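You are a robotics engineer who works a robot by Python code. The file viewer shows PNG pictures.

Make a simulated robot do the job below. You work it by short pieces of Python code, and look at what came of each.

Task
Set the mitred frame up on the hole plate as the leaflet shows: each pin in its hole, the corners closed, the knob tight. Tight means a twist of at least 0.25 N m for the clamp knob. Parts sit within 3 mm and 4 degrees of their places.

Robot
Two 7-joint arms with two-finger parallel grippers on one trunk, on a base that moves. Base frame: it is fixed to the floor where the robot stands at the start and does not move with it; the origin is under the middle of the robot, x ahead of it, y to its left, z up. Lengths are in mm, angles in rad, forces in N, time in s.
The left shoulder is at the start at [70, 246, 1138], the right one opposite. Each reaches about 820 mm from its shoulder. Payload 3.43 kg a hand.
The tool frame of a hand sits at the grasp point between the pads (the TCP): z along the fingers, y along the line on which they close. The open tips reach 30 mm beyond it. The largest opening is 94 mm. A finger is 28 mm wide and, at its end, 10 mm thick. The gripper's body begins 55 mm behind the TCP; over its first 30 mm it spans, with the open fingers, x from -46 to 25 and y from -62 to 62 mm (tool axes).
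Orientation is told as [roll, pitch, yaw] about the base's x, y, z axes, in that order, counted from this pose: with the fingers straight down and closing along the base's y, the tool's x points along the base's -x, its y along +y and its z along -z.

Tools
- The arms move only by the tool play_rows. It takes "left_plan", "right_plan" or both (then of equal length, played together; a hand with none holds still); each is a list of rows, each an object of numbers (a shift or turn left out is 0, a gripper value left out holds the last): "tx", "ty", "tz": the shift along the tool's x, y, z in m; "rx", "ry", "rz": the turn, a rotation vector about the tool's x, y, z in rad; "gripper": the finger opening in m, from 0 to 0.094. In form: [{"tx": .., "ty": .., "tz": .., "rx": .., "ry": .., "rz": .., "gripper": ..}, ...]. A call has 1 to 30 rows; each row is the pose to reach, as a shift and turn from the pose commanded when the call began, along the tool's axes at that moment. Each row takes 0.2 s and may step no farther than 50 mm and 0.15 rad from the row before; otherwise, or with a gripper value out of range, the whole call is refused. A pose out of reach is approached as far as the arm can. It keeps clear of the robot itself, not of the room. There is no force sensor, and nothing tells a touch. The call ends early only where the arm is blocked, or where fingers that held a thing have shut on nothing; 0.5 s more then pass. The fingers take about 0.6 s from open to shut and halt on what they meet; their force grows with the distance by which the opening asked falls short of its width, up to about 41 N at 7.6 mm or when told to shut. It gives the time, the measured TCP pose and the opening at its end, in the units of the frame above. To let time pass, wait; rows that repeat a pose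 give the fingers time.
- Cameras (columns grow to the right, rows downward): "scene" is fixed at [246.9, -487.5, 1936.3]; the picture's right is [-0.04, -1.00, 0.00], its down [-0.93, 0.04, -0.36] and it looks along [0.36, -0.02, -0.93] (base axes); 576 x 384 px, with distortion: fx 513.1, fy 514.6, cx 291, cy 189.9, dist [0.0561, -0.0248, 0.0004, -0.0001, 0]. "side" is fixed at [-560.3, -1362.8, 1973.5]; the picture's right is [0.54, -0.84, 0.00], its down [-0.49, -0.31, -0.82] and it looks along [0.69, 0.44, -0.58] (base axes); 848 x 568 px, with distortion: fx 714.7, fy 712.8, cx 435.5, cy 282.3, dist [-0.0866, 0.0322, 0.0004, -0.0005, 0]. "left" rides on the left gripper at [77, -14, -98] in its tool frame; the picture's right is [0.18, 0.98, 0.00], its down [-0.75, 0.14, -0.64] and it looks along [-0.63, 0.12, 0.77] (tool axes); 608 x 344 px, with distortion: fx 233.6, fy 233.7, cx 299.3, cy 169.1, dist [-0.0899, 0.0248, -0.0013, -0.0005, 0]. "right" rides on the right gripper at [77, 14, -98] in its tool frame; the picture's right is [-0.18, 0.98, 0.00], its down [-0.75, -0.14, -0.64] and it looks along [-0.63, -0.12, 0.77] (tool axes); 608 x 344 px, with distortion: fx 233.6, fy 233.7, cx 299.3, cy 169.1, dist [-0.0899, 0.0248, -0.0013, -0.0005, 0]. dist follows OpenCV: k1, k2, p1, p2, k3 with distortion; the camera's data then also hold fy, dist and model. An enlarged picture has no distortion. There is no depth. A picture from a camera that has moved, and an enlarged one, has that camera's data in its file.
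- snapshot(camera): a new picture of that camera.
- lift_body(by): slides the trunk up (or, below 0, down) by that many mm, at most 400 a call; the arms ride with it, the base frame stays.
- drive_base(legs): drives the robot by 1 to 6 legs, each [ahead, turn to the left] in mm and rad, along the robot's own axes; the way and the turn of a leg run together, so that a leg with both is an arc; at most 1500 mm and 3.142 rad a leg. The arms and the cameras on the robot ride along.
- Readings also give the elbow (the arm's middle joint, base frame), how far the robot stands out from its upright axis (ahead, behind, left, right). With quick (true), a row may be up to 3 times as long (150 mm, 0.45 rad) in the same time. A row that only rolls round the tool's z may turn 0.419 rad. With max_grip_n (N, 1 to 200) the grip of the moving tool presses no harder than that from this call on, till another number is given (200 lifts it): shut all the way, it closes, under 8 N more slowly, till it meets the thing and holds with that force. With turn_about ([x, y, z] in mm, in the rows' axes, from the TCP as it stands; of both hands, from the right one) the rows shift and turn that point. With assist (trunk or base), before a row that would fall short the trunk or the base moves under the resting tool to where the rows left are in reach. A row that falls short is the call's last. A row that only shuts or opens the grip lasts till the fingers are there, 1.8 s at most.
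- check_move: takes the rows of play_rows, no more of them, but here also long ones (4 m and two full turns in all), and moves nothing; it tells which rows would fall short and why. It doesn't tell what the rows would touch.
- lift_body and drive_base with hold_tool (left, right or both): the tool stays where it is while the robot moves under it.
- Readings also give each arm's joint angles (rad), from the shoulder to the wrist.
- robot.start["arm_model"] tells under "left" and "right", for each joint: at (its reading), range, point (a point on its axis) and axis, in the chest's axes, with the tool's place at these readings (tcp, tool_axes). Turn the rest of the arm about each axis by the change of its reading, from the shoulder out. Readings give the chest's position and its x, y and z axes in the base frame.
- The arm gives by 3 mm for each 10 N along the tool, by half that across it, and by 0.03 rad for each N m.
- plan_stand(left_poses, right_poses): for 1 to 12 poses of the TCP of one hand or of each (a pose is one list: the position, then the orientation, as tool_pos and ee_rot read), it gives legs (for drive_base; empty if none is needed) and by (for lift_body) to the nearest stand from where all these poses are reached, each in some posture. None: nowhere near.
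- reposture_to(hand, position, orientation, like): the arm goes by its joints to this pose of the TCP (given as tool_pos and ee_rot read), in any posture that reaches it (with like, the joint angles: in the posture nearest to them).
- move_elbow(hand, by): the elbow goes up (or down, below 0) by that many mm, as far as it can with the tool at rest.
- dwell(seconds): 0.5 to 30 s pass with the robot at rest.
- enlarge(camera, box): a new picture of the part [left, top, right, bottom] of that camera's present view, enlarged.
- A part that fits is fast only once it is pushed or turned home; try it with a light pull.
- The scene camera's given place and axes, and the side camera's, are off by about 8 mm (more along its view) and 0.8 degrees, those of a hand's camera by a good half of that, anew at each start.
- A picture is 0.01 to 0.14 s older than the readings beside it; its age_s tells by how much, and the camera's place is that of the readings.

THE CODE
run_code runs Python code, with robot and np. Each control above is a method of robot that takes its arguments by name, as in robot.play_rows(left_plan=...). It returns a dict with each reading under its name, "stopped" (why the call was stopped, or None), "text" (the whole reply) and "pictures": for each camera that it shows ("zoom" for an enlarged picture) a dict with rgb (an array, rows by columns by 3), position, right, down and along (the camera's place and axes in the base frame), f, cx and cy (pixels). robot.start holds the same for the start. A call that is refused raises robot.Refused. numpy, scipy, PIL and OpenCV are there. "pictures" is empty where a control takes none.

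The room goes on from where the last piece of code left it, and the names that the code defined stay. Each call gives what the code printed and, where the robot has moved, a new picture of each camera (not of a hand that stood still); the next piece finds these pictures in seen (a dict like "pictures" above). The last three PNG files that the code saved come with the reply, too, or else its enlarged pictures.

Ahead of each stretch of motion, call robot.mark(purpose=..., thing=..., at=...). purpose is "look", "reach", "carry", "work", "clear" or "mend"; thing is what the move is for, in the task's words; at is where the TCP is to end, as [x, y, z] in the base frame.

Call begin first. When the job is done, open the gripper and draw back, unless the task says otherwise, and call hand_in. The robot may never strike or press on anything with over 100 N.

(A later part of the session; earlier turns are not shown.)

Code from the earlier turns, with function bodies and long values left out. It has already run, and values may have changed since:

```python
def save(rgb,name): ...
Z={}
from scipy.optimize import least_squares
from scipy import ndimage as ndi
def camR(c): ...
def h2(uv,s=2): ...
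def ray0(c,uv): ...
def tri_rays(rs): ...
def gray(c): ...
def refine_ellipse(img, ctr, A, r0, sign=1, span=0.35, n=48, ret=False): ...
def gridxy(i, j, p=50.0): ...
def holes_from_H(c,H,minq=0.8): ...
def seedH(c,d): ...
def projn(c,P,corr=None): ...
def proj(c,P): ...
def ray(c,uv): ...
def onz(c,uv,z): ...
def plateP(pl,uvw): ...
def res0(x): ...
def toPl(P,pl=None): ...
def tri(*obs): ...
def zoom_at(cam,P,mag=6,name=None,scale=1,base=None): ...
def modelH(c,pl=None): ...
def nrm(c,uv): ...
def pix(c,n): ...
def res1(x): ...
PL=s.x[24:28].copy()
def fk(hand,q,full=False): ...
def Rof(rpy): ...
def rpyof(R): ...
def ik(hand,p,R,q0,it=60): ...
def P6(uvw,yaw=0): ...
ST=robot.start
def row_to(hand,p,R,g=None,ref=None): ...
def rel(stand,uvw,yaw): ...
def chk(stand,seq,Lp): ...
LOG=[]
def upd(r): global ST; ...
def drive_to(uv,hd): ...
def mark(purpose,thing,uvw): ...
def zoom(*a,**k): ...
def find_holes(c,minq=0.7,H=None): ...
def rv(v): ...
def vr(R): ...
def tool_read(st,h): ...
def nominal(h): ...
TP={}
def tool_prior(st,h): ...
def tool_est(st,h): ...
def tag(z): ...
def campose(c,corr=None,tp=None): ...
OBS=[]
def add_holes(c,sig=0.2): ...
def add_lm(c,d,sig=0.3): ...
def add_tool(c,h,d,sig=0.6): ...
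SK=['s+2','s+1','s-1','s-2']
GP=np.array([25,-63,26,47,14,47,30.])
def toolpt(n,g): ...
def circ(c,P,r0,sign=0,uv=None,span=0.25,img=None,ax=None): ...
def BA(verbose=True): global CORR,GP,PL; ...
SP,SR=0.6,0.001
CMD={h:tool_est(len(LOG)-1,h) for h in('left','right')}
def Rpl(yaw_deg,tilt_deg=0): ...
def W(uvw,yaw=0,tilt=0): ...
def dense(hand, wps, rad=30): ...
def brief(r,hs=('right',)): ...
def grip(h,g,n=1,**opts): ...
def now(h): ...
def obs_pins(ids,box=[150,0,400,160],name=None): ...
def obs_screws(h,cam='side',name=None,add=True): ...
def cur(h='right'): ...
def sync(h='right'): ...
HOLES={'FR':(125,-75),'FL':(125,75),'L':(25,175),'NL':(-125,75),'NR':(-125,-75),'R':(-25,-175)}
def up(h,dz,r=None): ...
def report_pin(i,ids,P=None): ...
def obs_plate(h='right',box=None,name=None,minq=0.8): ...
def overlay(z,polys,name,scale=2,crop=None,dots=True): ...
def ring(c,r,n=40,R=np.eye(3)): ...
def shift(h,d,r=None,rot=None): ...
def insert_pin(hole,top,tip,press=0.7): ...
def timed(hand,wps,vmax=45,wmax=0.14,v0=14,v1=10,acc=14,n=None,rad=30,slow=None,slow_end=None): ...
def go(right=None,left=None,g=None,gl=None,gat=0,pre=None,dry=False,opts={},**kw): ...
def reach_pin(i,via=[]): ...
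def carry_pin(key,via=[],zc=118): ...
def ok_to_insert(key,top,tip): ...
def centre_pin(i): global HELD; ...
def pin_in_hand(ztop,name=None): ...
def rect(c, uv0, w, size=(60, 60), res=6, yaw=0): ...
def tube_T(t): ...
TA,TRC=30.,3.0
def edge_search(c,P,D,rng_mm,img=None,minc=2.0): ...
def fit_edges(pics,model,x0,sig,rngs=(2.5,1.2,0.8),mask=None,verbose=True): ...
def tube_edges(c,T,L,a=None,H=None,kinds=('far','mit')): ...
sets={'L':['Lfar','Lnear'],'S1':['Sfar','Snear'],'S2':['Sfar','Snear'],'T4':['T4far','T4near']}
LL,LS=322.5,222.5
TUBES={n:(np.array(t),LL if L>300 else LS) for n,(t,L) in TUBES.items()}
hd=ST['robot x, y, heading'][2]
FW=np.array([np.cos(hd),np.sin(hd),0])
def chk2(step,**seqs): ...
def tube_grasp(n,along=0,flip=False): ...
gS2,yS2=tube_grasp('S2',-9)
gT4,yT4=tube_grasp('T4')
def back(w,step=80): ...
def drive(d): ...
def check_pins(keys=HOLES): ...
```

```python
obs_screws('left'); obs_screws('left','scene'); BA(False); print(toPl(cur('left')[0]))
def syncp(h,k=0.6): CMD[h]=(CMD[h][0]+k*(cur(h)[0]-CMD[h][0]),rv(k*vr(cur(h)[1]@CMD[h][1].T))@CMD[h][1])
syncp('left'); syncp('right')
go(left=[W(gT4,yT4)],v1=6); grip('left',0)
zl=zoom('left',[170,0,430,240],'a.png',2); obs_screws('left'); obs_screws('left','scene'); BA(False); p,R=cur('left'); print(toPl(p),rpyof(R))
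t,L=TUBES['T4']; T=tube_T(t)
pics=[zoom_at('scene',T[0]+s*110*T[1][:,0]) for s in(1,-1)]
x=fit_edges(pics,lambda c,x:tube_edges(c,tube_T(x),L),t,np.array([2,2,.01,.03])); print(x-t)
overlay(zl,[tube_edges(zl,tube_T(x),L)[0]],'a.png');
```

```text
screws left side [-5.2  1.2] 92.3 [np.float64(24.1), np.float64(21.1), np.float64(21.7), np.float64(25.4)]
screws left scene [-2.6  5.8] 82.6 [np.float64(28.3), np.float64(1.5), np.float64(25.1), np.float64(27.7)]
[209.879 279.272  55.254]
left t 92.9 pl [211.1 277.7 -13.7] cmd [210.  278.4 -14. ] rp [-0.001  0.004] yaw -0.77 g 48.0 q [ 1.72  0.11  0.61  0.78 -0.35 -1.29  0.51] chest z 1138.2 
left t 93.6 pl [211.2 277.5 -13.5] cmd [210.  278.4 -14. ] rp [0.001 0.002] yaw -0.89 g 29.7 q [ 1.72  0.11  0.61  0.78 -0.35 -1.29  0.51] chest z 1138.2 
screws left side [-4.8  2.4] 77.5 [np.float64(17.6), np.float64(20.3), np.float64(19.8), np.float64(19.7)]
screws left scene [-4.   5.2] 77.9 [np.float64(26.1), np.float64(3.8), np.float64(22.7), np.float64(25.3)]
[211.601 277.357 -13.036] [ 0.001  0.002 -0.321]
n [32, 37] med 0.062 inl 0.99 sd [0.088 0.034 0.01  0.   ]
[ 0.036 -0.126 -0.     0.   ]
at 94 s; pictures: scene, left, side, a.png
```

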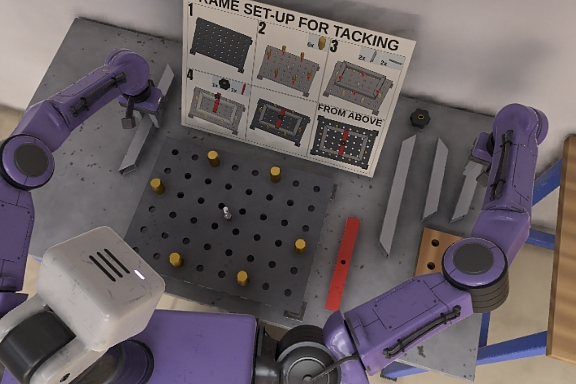

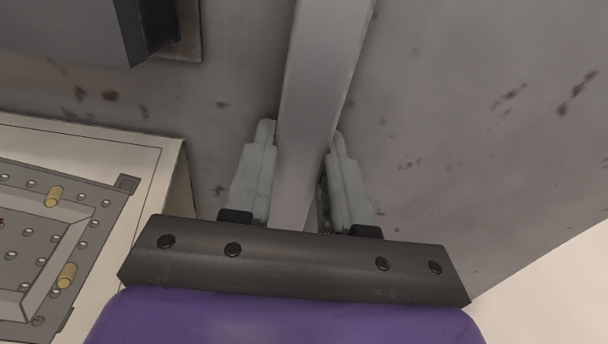

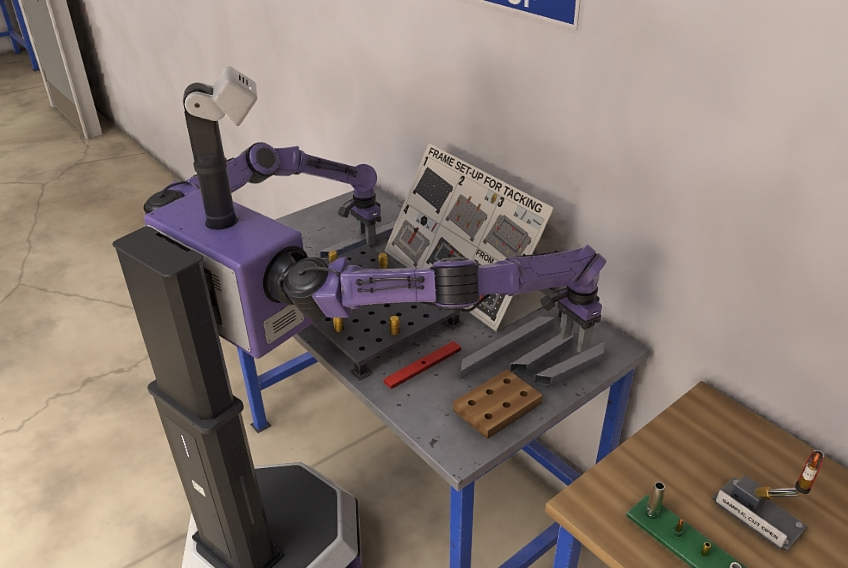

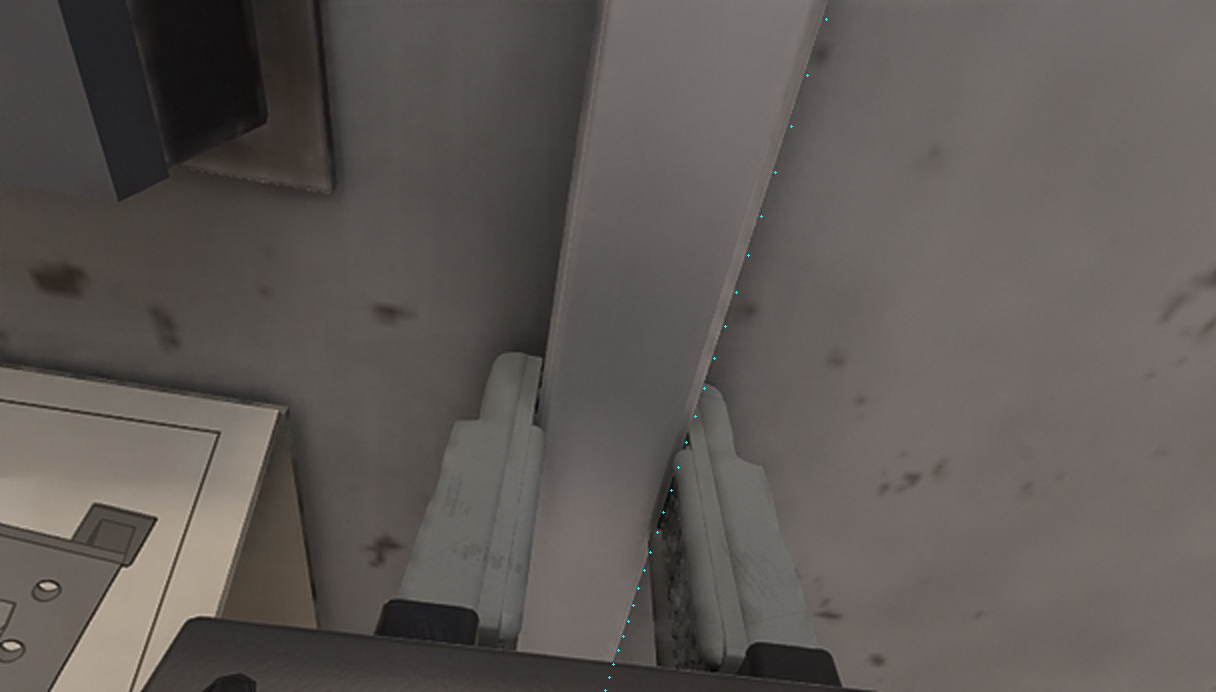

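```python
stB=[i for i,L in enumerate(LOG) if L['robot x, y, heading'][0]>230][0]
DRIFT={stB:np.zeros(3)}
_tp=tool_prior
def drift_of(st):
    ks=[k for k in DRIFT if k<=st]; return DRIFT[max(ks)] if ks else np.zeros(3)
def tool_prior(st,h):
    p,R=_tp(st,h); d=drift_of(st); Rz=rv([0,0,d[2]]); c=np.array([624,-361,0.])
    return c+Rz@(p-c)+[d[0],d[1],0],Rz@R
def fit_drift(k):
    global SP,SR
    for it in range(6):
        BA(False); A=[];b=[]
        for (st,h),(p,R) in TP.items():
            if st>=k and max(x for x in DRIFT if x<=st)==k:
                p0,R0_=tool_prior(st,h); r=p0[:2]-[624,-361]
                A+=[[1,0,-r[1]],[0,1,r[0]],[0,0,300]]; b+=[p[0]-p0[0],p[1]-p0[1],300*vr(R@R0_.T)[2]]
        A.append([0,0,200]); b.append(-200*DRIFT[k][2]*.3)
        DRIFT[k]=DRIFT[k]+np.linalg.lstsq(np.array(A),np.array(b),rcond=None)[0]
    BA(False); print('drift',DRIFT[k]*[1,1,1e3])
def obs_screws(h,cam='side',name=None,add=True):
    st=len(LOG)-1; p,R=tool_est(st,h); z=zoom_at(cam,p+R@[10,0,-30],8); img=gray(z); d={}
    if (campose(z)[0]-p)@R[:,0]<200: print('screws face away'); return z
    g=np.stack(np.meshgrid(np.arange(-9,9.1,.2),np.arange(-9,9.1,.2)),-1).reshape(-1,2)
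    for n in SK:
        P=p+R@toolpt(n,GP); q=proj(z,[P,P+R[:,1],P+R[:,2]]); A=np.c_[q[1]-q[0],q[2]-q[0]]
        th=np.linspace(0,2*np.pi,20,endpoint=False); D=np.c_[np.cos(th),np.sin(th)]@A.T
        def rg(r):
            Q=q[0]+g[:,None]+r*D[None]; return ndi.map_coordinates(img,[Q[...,1],Q[...,0]],order=1).mean(1)
        d[n]=(q[0],rg(1.5)+rg(3.0)-rg(0.6)-rg(2.2))
    sc=sum(v[1] for v in d.values()); k=sc.argmax(); each=[round(float(v[1][k]),1) for v in d.values()]; good=sum(e>15 for e in each)>=3
    print('screws',h,cam,g[k],each,good)
    if add and good: OBS.append((z,'tool',(h,list(d)),nrm(z,[v[0]+g[k] for v in d.values()]),0.8))
    return z
obs_screws('left'); obs_screws('left','scene'); obs_screws('right'); obs_screws('right','scene'); now('right')
fit_drift(stB)
def inv(T): return (-T[1].T@T[0],T[1].T)
def mul(A,B): return (A[0]+A[1]@B[0],A[1]@B[1])
GRASP={'left':mul(inv(cur('left')),tube_T(x))}; print(toPl(cur('left')[0]),toPl(cur()[0]),GRASP)
PLACED={}
def clearance(hand,wps,L,own,half=(15,15),mitre=True):
    D,_=dense(hand,wps); xs=np.linspace(-1,1,41)
    B=np.array([[x*(L/2-((half[0]-y) if mitre else 0)),y,z] for x in xs for y in(-half[0],half[0]) for z in(-half[1],half[1])]); best={}
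    def box(Q,lo,hi): return np.linalg.norm(np.maximum(np.maximum(np.array(lo)-Q,Q-hi),0),axis=1).min()
    for i,T in enumerate(D):
        TT=mul(T,GRASP[hand]); Pw=TT[0]+B@TT[1].T; Q=toPl(Pw); d={}
        for k,(c,r,hh) in dict({k:(v,12.5,42) for k,v in HOLES.items()},stud=((0,0),5,68)).items(): d[k]=np.hypot(np.clip(np.linalg.norm(Q[:,:2]-c,axis=1)-r,0,None),np.clip(Q[:,2]-hh,0,None)).min()
        d['plate']=box(Q,[-162,-212,-50],[162,212,0]); d['block']=box(Q,[-62,-553,-50],[108,-436,-22])
        e=np.array([171,0,306.])/350.5; nn=np.array([e[2],0,-e[0]]); q=Q-[210,0,-47]; q[:,0]-=(Q[:,1]+300)*0.03
        d['leaflet']=box(np.c_[q@e,q[:,1],q@nn],[0,-302,0],[355,210,100])
        for k,(t,l) in TUBES.items():
            if k!=own: T2=tube_T(PLACED.get(k,t)); d[k+'tube']=box((Pw-T2[0])@T2[1],[-l/2,-15,-15],[l/2,15,15])
        for k,v in d.items():
            if v<best.get(k,(1e9,))[0]: best[k]=(round(float(v),1),round(i/len(D),2))
    print({k:v for k,v in best.items() if v[0]<40})
TGT={'T4':np.array([96.25,0,15,0]),'L':np.array([-96.25,0,15,np.pi]),'S2':np.array([0,146.25,15,np.pi/2]),'S1':np.array([0,-146.25,15,-np.pi/2])}
def tool_for(hand,t): return mul(tube_T(t),inv(GRASP[hand]))
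sync('left'); syncp('right')
wp=[up('left',85,50),W([95,225,116],-25)+(60,),tool_for('left',TGT['T4']+[-3,0,80,0])+(30,),tool_for('left',TGT['T4']+[-3,0,7,0])]
clearance('left',wp,LL,'T4'); go(left=wp,dry=True,v0=6,acc=10,v1=5)
```

```text
screws left side [-4.8  2.4] [17.5, 20.5, 19.7, 19.1] True
screws left scene [-4.   5.2] [26.0, 4.2, 22.8, 25.1] True
screws right side [-2.2 -0.2] [23.1, 20.6, 25.2, 33.3] True
screws right scene [-3.6  0.4] [36.9, 40.6, 2.0, -3.8] False
drift [-1.382  0.401  2.071]
[209.823 278.093 -13.589] [ 241.401 -522.126   71.023] {'left': (array([-0.246,  0.118, 21.408]), array([[-1.   , -0.005,  0.001],
       [-0.005,  1.   ,  0.001],
       [-0.001,  0.001, -1.   ]]))}
{'FR': (4.4, 0.79), 'FL': (4.4, 0.79), 'L': (37.7, 0.51), 'plate': (7.0, 1.0), 'leaflet': (0.0, 0.43)}
19 rows: every row is in reach
at 94 s; pictures: scene, side, 286_zoom.png, 287_zoom.png, 288_zoom.png
```

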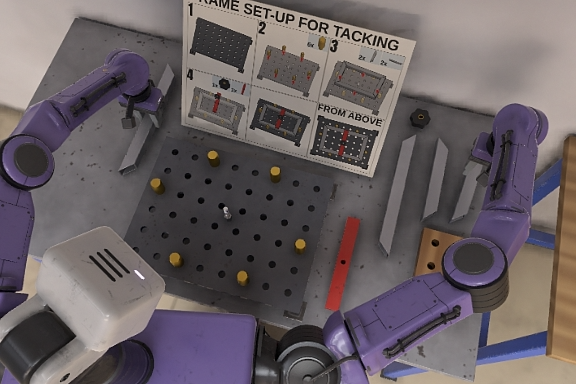

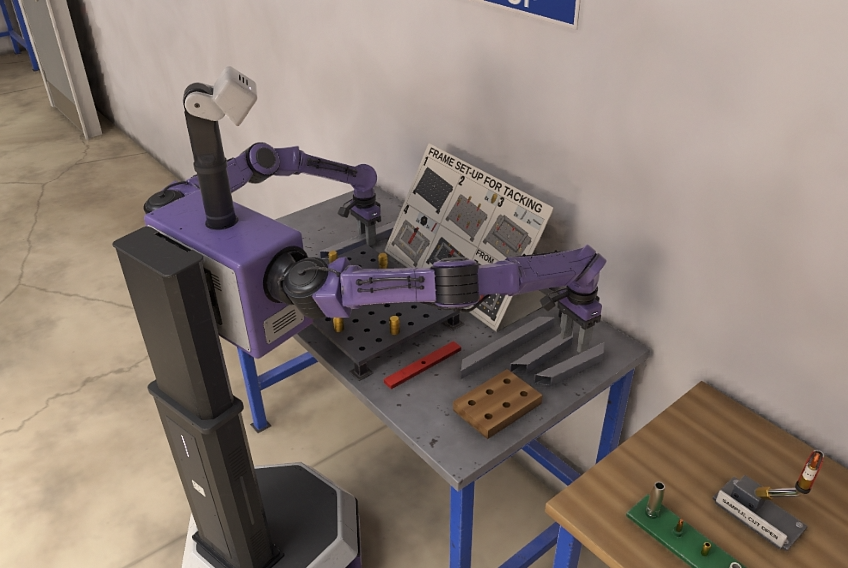

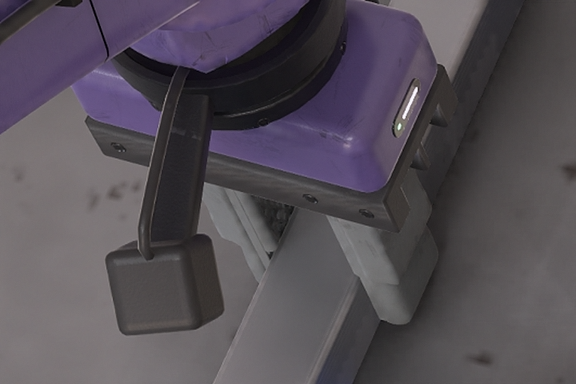

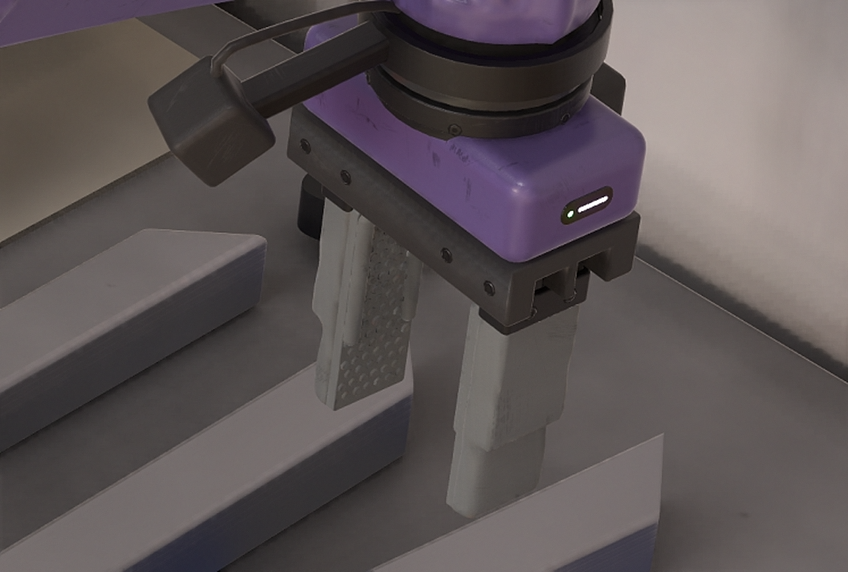

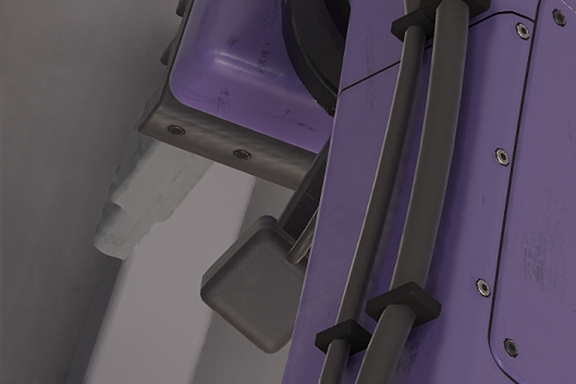

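```python
wp=[up('left',40,25),W([70,275,116],-6)+(60,),tool_for('left',TGT['T4']+[-12,0,76,0])+(30,),tool_for('left',TGT['T4']+[-3,0,7,0])]
clearance('left',wp,LL,'T4'); go(left=wp,dry=True,v0=6,acc=10,v1=5)
```

```text
{'FR': (4.4, 1.0), 'FL': (4.4, 1.0), 'L': (34.6, 0.65), 'plate': (7.0, 1.0)}
21 rows: every row is in reach
at 94 s; pictures: scene, side
```

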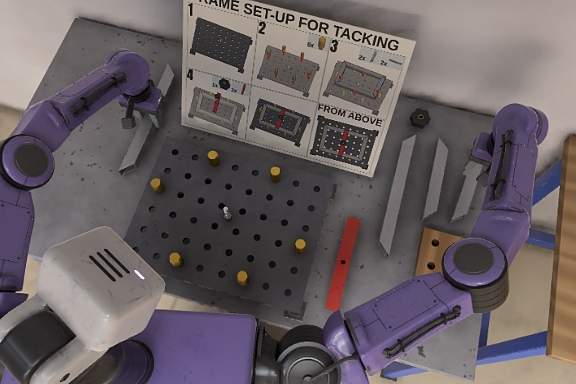

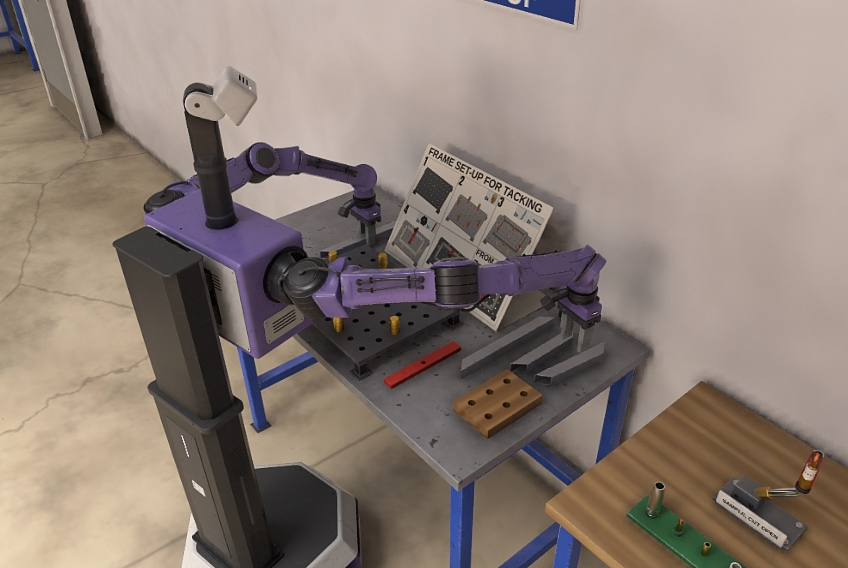

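```python
mark('carry','mitred tube',toPl(tool_for('left',TGT['T4'])[0]))
go(left=wp,v0=6,acc=10,v1=5)
zl=obs_plate('left',[0,0,608,240],minq=0.7); obs_plate('left',[90,0,520,240]); BA(False)
def tube_now(hand): return mul(cur(hand),GRASP[hand])
def t_of(T):
    n=rv([0,0,-PL[3]])@T[1]; return np.r_[toPl(T[0]),np.arctan2(n[1,1],n[0,1]),n[2,0],n[2,1]]  # u v w angle, slope along, slope across
T=tube_now('left'); print(t_of(T))
pics=[zoom_at(c,T[0]+s*95*T[1][:,0]) for c in('scene','side') for s in(1,-1)]
ims=[overlay(z,[tube_edges(z,T,LL,kinds=('far','mit','low'))[0]],'a.png',1.4) for z in pics[:2]]; save(np.hstack(ims[::-1]),'a.png')
overlay(pics[2],[tube_edges(pics[2],T,LL)[0]],'b.png',1.4); overlay(zl,[tube_edges(zl,T,LL)[0]],'c.png',2);
```

```text
left t 98.6 pl [94.6  0.6 42.8] cmd [93.1  0.2 43.4] rp [0.006 0.002] yaw -89.88 g 29.7 q [ 1.91 -0.09  1.    1.34 -0.69 -1.3  -0.21] chest z 1138.0 
holes 10
holes 5
[93.885  0.849 20.256 -0.004  0.     0.004]
at 99 s; pictures: scene, left, side, a.png, b.png, c.png
```

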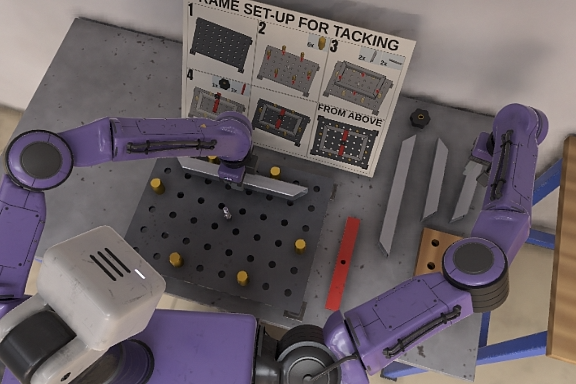

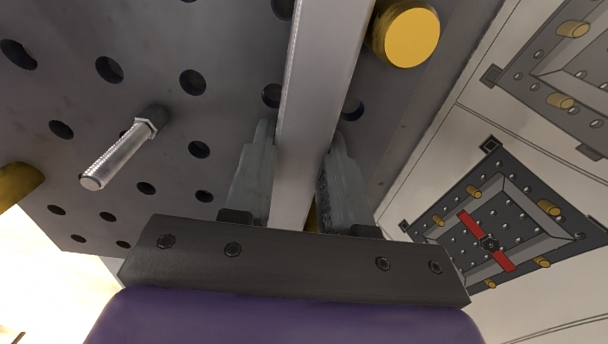

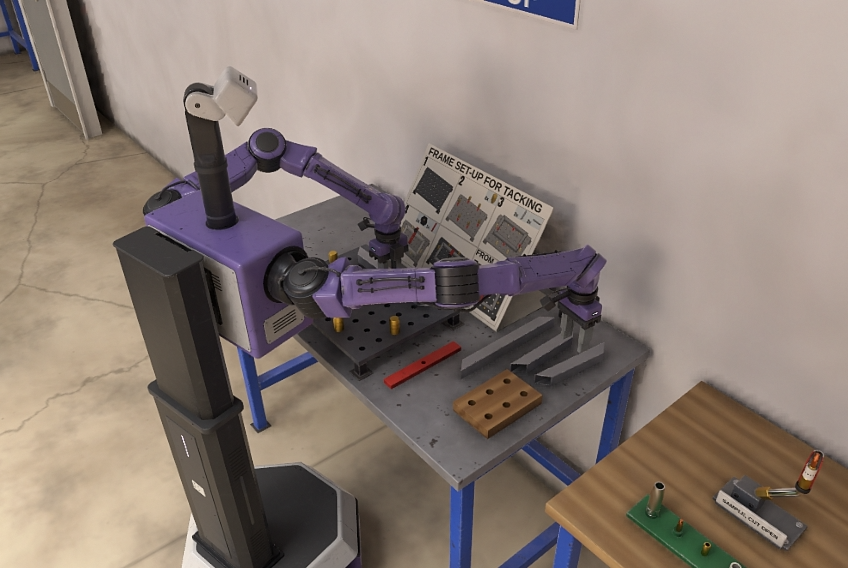

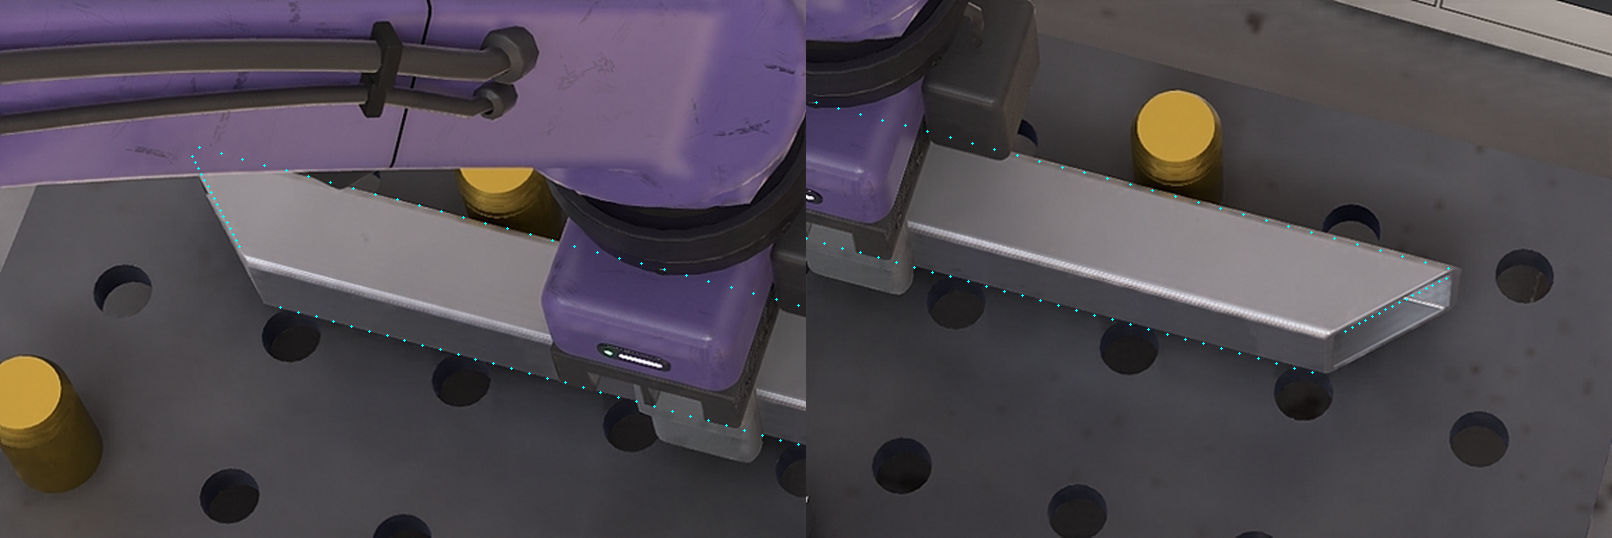

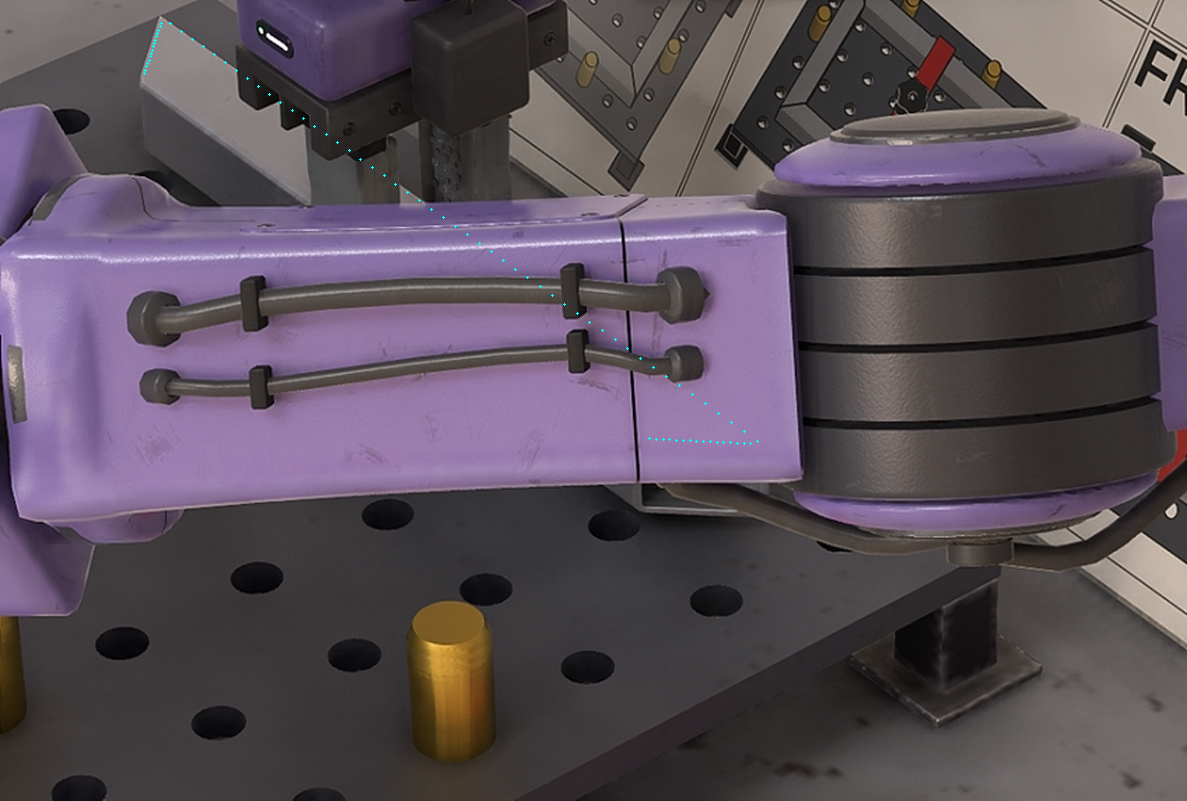

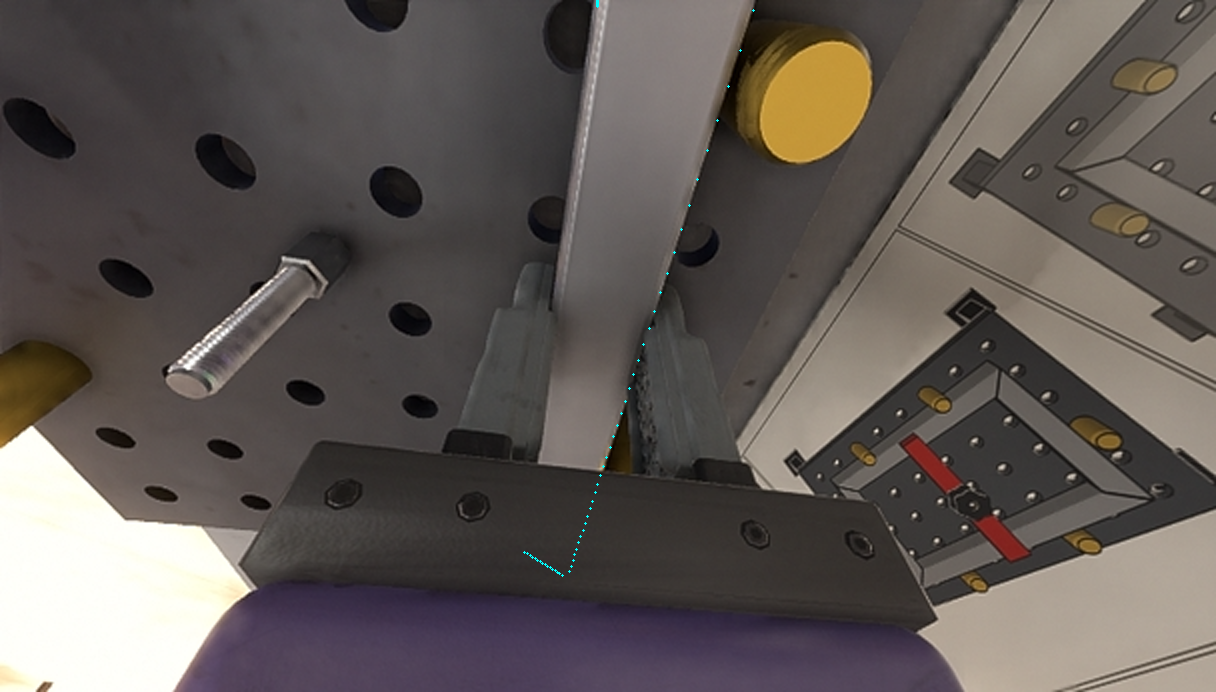

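```python
def profile(T,L,sx,a=30,rc=3,n=8):
    out=[]
    for k,(sy,sz) in enumerate([(1,1),(-1,1),(-1,-1),(1,-1)]):
        for th in np.linspace(0,np.pi/2,4)+k*np.pi/2: out.append([sy*(a/2-rc)+rc*np.cos(th),sz*(a/2-rc)+rc*np.sin(th)])
    out=np.array(out+[out[0]]); q=np.vstack([np.linspace(out[i],out[i+1],max(2,int(np.linalg.norm(out[i+1]-out[i])/2))) for i in range(len(out)-1)])
    return T[0]+np.c_[sx*(L/2-(15-q[:,0])),q]@T[1].T
def endview(z,T,L,sx,w=70,s=5):
    c=proj(z,T[0]+T[1]@[sx*(L/2-15),0,0])[0]; im=overlay(z,[profile(T,L,sx),tube_edges(z,T,L,kinds=('far','low'))[0]],'tmp.png',s)
    im=np.pad(im,((w*s,w*s),(w*s,w*s),(0,0))); x0,y0=(c*s).astype(int); return im[y0:y0+2*w*s,x0:x0+2*w*s]
a=np.hstack([endview(pics[1],T,LL,-1),endview(pics[0],T,LL,1)])
T0=tube_T(TUBES['T4'][0]); b=np.hstack([endview(Z['s6_T4near'],T0,LL,-1),endview(Z['s6_T4far'],T0,LL,1)])
save(a,'a.png'); save(b,'b.png'); import os; os.remove('tmp.png')
```

```text
at 99 s; pictures: a.png, b.png
```

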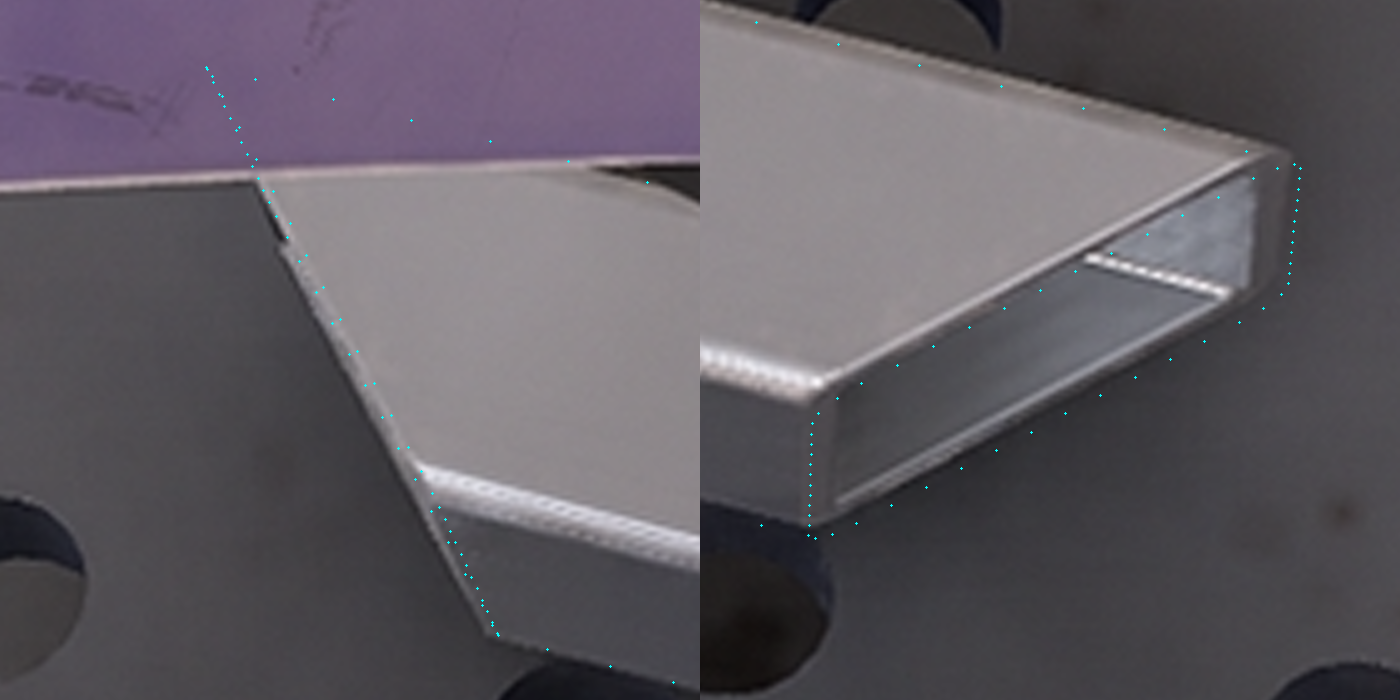

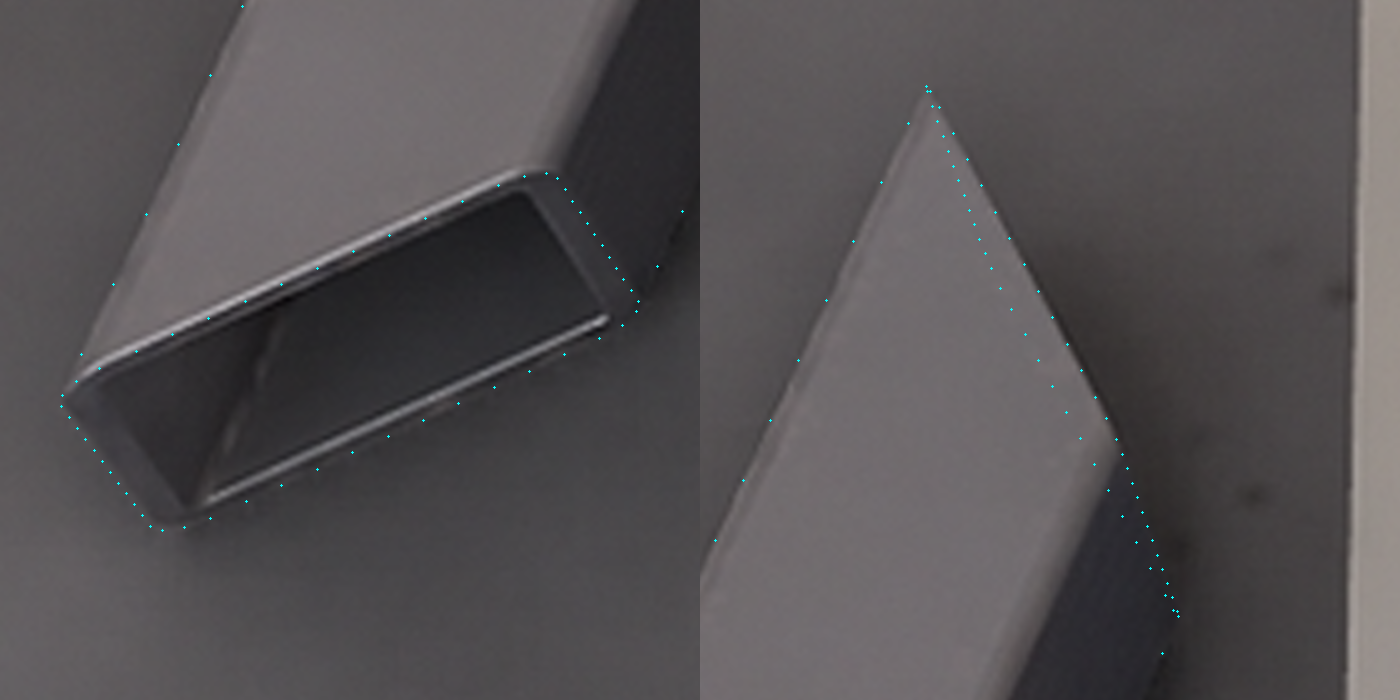

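```python
def T6(x): # u v w angle, slope along, slope across
    T=tube_T(x[:4]); return (T[0],T[1]@rv([x[5],-x[4],0]))
def arm_mask(c,P):
    # drop points hidden by either arm or hand (rough capsules and boxes)
    o=campose(c)[0]; ok=np.ones(len(P),bool); d=o-P; n=np.linalg.norm(d,axis=1); d=d/n[:,None]
    s=np.arange(3,700,4.); Q=P[:,None]+d[:,None]*np.minimum(s[None],n[:,None]-30)[...,None]; L=LOG[c['st']]
    for h in('left','right'):
        p,R=tool_est(c['st'],h); q=(Q-p)@R; g=L[h+'_gripper_width']/2
        def inbox(lo,hi): return ((q>lo)&(q<hi)).all(-1).any(1)
        ok&=~(inbox([-16,g-1,-60],[16,g+16,32])|inbox([-16,-g-16,-60],[16,-g+1,32])|inbox([-27,-52,-200],[26,52,-54])|inbox([-50,-16,-110],[0,16,-65]))
        if c['cam']!=h:
            ok&=~inbox([20,-35,-135],[105,35,-82])
            _,_,pts,_=fk(h,L[h+'_joint angles'],True); pts=np.array(L['chest position'])+pts@np.array(L['chest axes'])
            for a,b,r in((pts[1],pts[3],55),(pts[3],pts[5],48),(pts[5],p-R[:,2]*120,45)):
                t=np.clip(((Q-a)@(b-a))/((b-a)@(b-a)),0,1); ok&=~(np.linalg.norm(Q-a-t[...,None]*(b-a),axis=-1)<r).any(1)
    q=(Q-L['chest position'])@np.array(L['chest axes']).T; ok&=~((q>[-35,-175,-175])&(q<[135,175,90])).all(-1).any(1)
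    return ok
def fit_tube(x0,L,pics,sig=(1.5,1.5,.4,.01,.006,.003),kinds=('far','mit')):
    return fit_edges(pics,lambda c,x:tube_edges(c,T6(x),L,kinds=kinds),x0,np.array(sig),mask=arm_mask)
zl2=zoom('left',[170,0,430,240])
x=fit_tube(t_of(T),LL,pics+[zl2]); print(x,x[3:]*1e3)
T=T6(x); print(mul(inv(cur('left')),T))
save(np.hstack([endview(pics[1],T,LL,-1,55,4),endview(pics[0],T,LL,1,55,4),endview(pics[3],T,LL,-1,55,4)]),'a.png'); os.remove('tmp.png')
```

```text
n [35, 0, 21, 21, 17] med 0.033 inl 0.99 sd [0.174 0.141 0.44  0.001 0.003 0.003]
[93.661  1.427 21.824 -0.001  0.004  0.004] [-1.139  4.081  4.267]
(array([ 0.335, -0.097, 19.84 ]), array([[-1.   , -0.003,  0.006],
       [-0.003,  1.   ,  0.001],
       [-0.006,  0.001, -1.   ]]))
at 99 s; pictures: a.png
```

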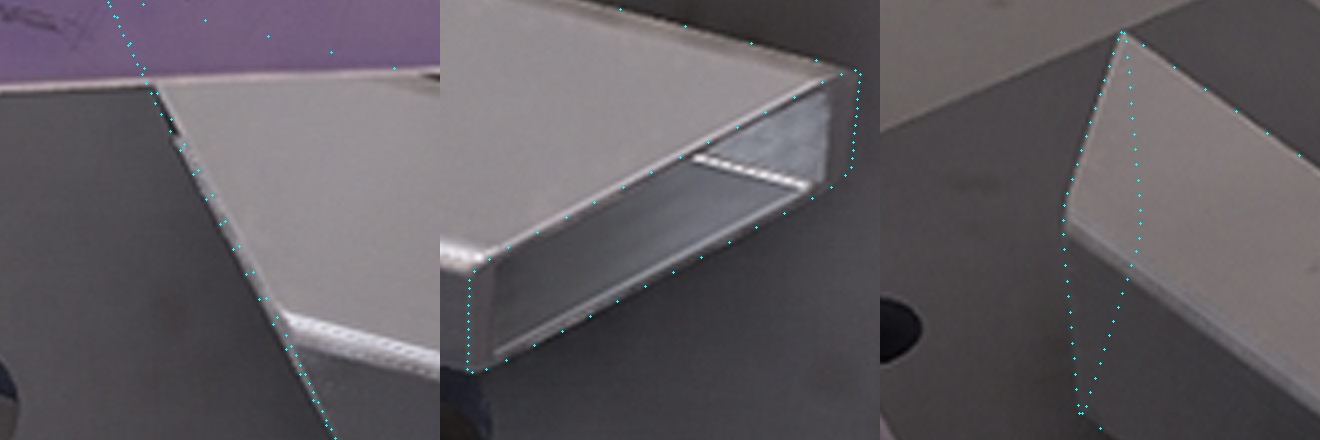

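```python
def tube_pics(T,L,cams=('scene','side')): return [zoom_at(c,T[0]+s*(L/2-66)*T[1][:,0]) for c in cams for s in(1,-1)]
go(left=[shift('left',[2.4,-1.3,-3.5],2,rot=[0,0,.001]),shift('left',[2.4,-1.3,-7.0],rot=[0,0,.001])],vmax=3,v0=2,v1=2,acc=2)
obs_plate('left',[0,0,608,240],minq=0.7); BA(False); print(t_of(tube_now('left')))
def measure_flat(n,x0=None,cams=('scene','side'),name='a.png',extra=[],kinds=('far','mit')):
    L=TUBES[n][1]; x0=np.r_[TGT[n] if x0 is None else x0[:4],0,0]; x0[2]=15; pics=tube_pics(T6(x0),L,cams)
    x=fit_tube(x0,L,pics+extra,sig=(2,2,.002,.02,1e-5,1e-5),kinds=kinds); print(n,'off',(x[:4]-TGT[n])*[1,1,1,1e3]); T=T6(x)
    if name: save(np.hstack([endview(z,T,L,s,55,3) for z,s in zip(pics,(1,-1,1,-1))]),name); os.remove('tmp.png')
    return x
x=measure_flat('T4')
```

```text
left t 100.0 pl [95.4 -0.4 35.5] cmd [95.9 -1.  35.9] rp [0.006 0.002] yaw -89.88 g 29.7 q [ 1.9  -0.1   0.99  1.33 -0.7  -1.29 -0.22] chest z 1138.0 
holes 11
[95.077 -0.458 14.175 -0.004 -0.     0.003]
n [35, 0, 21, 21] med 0.05 inl 1.0 sd [0.039 0.092 0.002 0.    0.    0.   ]
T4 off [-1.186  0.551  0.    -0.263]
at 100 s; pictures: scene, left, side, a.png
```

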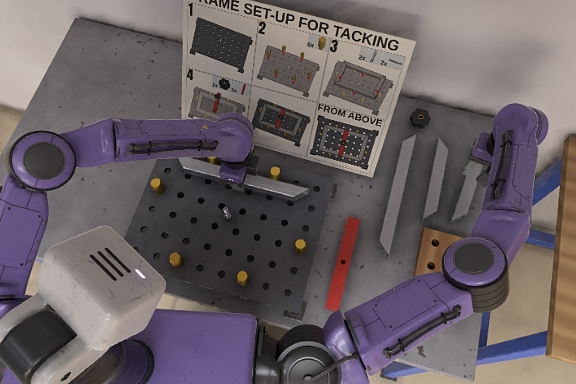

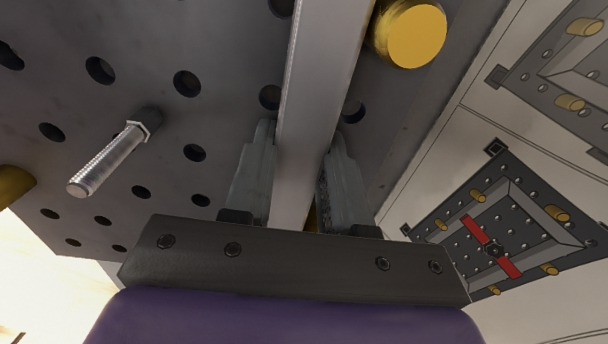

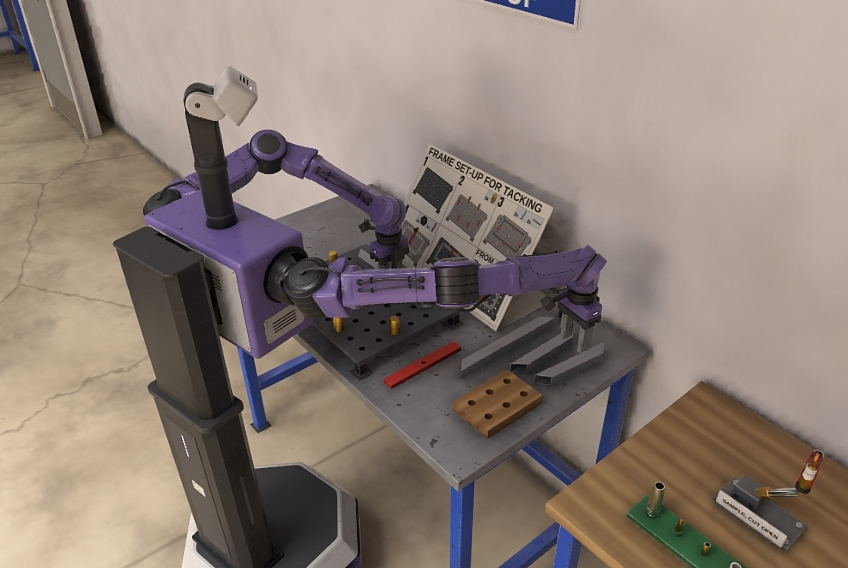

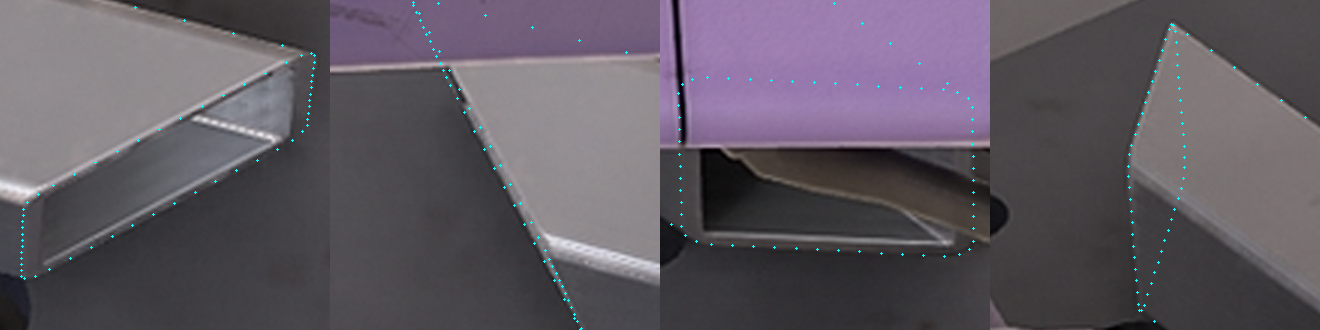

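```python
go(left=[shift('left',[1.35,-0.55,0.2])],vmax=1,v0=1,v1=1,acc=2)
x=measure_flat('T4')
```

```text
left t 100.8 pl [97.2 -1.1 36.1] cmd [97.5 -1.6 35.9] rp [0.006 0.002] yaw -89.89 g 29.7 q [ 1.9  -0.1   0.99  1.32 -0.69 -1.3  -0.22] chest z 1138.0 
n [35, 0, 21, 21] med 0.044 inl 1.0 sd [0.037 0.085 0.002 0.    0.    0.   ]
T4 off [ 0.164  0.111  0.    -0.194]
at 101 s; pictures: scene, side, a.png
```

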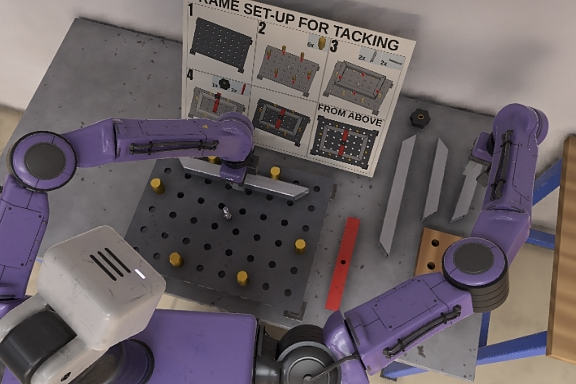

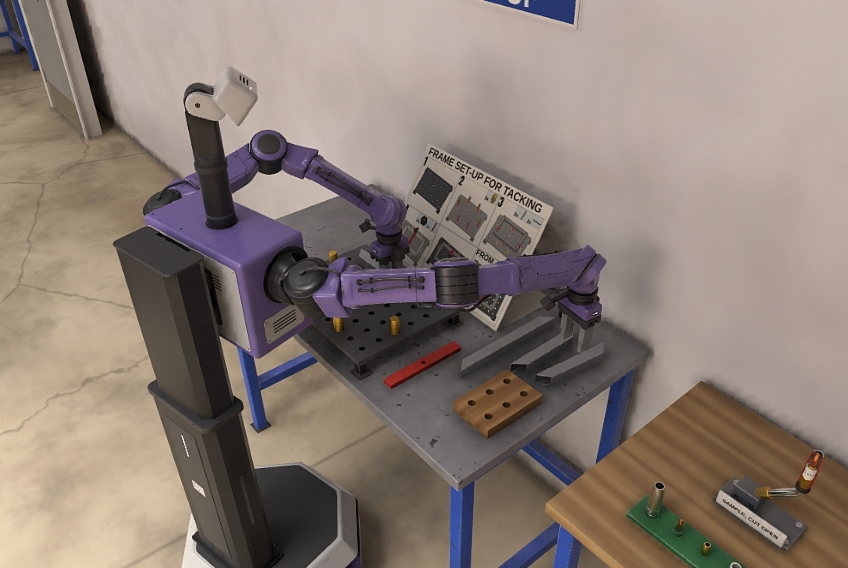

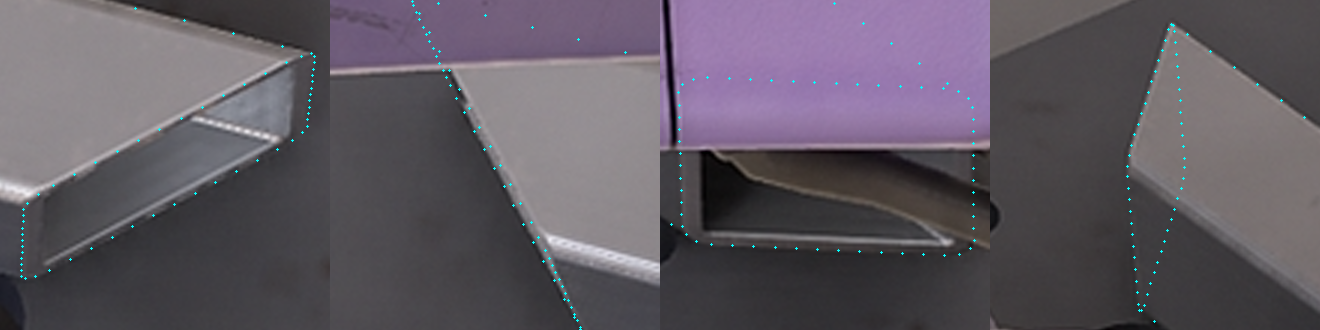

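```python
mark('clear','mitred tube',[0,345,225]); grip('left',48)
go(left=[up('left',65,30),W([0,345,225],-90)],gl=94,gat=4)
mark('reach','mitred tube',gS2)
go(right=[W(gS2,yS2)],v1=6); grip('right',0)
x=measure_flat('T4'); PLACED['T4']=x[:4]
def register_grasp(n,hand='right'):
    now(hand); obs_screws(hand); obs_screws(hand,'scene'); BA(False)
    t,L=TUBES[n]; pics=tube_pics(tube_T(t),L)
    x=fit_tube(np.r_[t,0,0],L,pics,sig=(1,1,.01,.01,1e-5,1e-5)); print('moved',x[:4]-t)
    GRASP[hand]=mul(inv(cur(hand)),T6(x)); print(toPl(cur(hand)[0]),GRASP[hand])
    z=zoom(hand,[170,0,430,240]); overlay(z,[tube_edges(z,T6(x),L)[0]],'b.png',1.5); return z
zg=register_grasp('S2')
```

```text
left t 101.5 pl [98.2 -1.1 37.1] cmd [97.5 -1.6 35.9] rp [0.006 0.002] yaw -89.89 g 47.4 q [ 1.9  -0.11  0.99  1.31 -0.69 -1.3  -0.22] chest z 1138.1 
left t 104.7 pl [  2.2 345.  223.9] cmd [  0. 345. 225.] rp [ 0.002 -0.001] yaw -90.46 g 94.2 q [ 2.49  0.99  0.84  1.9  -0.53 -1.83 -0.49] chest z 1138.1 
right t 106.1 pl [ 242.4 -522.3  -13.2] cmd [ 242.1 -522.2  -14. ] rp [-0.     0.004] yaw -7.73 g 48.4 q [ 1.76  1.04  0.72  0.83 -0.61 -1.36  0.35] chest z 1138.1 
right t 106.7 pl [ 242.5 -522.3  -13.4] cmd [ 242.1 -522.2  -14. ] rp [-0.     0.004] yaw -7.73 g 29.7 q [ 1.76  1.03  0.72  0.83 -0.61 -1.36  0.35] chest z 1138.1 
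n [45, 35, 29, 29] med 0.03 inl 0.98 sd [0.025 0.06  0.002 0.    0.    0.   ]
T4 off [ 0.722 -0.345 -0.     0.859]
screws right side [0.8 1.2] [21.7, 24.5, 29.6, 27.9] True
screws right scene [-4.8 -2.6] [22.2, 26.1, 1.5, 20.1] True
n [0, 0, 59, 62] med 0.039 inl 0.95 sd [0.078 0.03  0.01  0.001 0.    0.   ]
moved [ 0.055  0.071  0.    -0.   ]
[ 242.882 -521.075  -15.09 ] (array([-8.427, -1.191, 19.898]), array([[-1.   , -0.004,  0.002],
       [-0.004,  1.   ,  0.   ],
       [-0.002,  0.   , -1.   ]]))
at 107 s; pictures: scene, right, left, side, a.png, b.png
```

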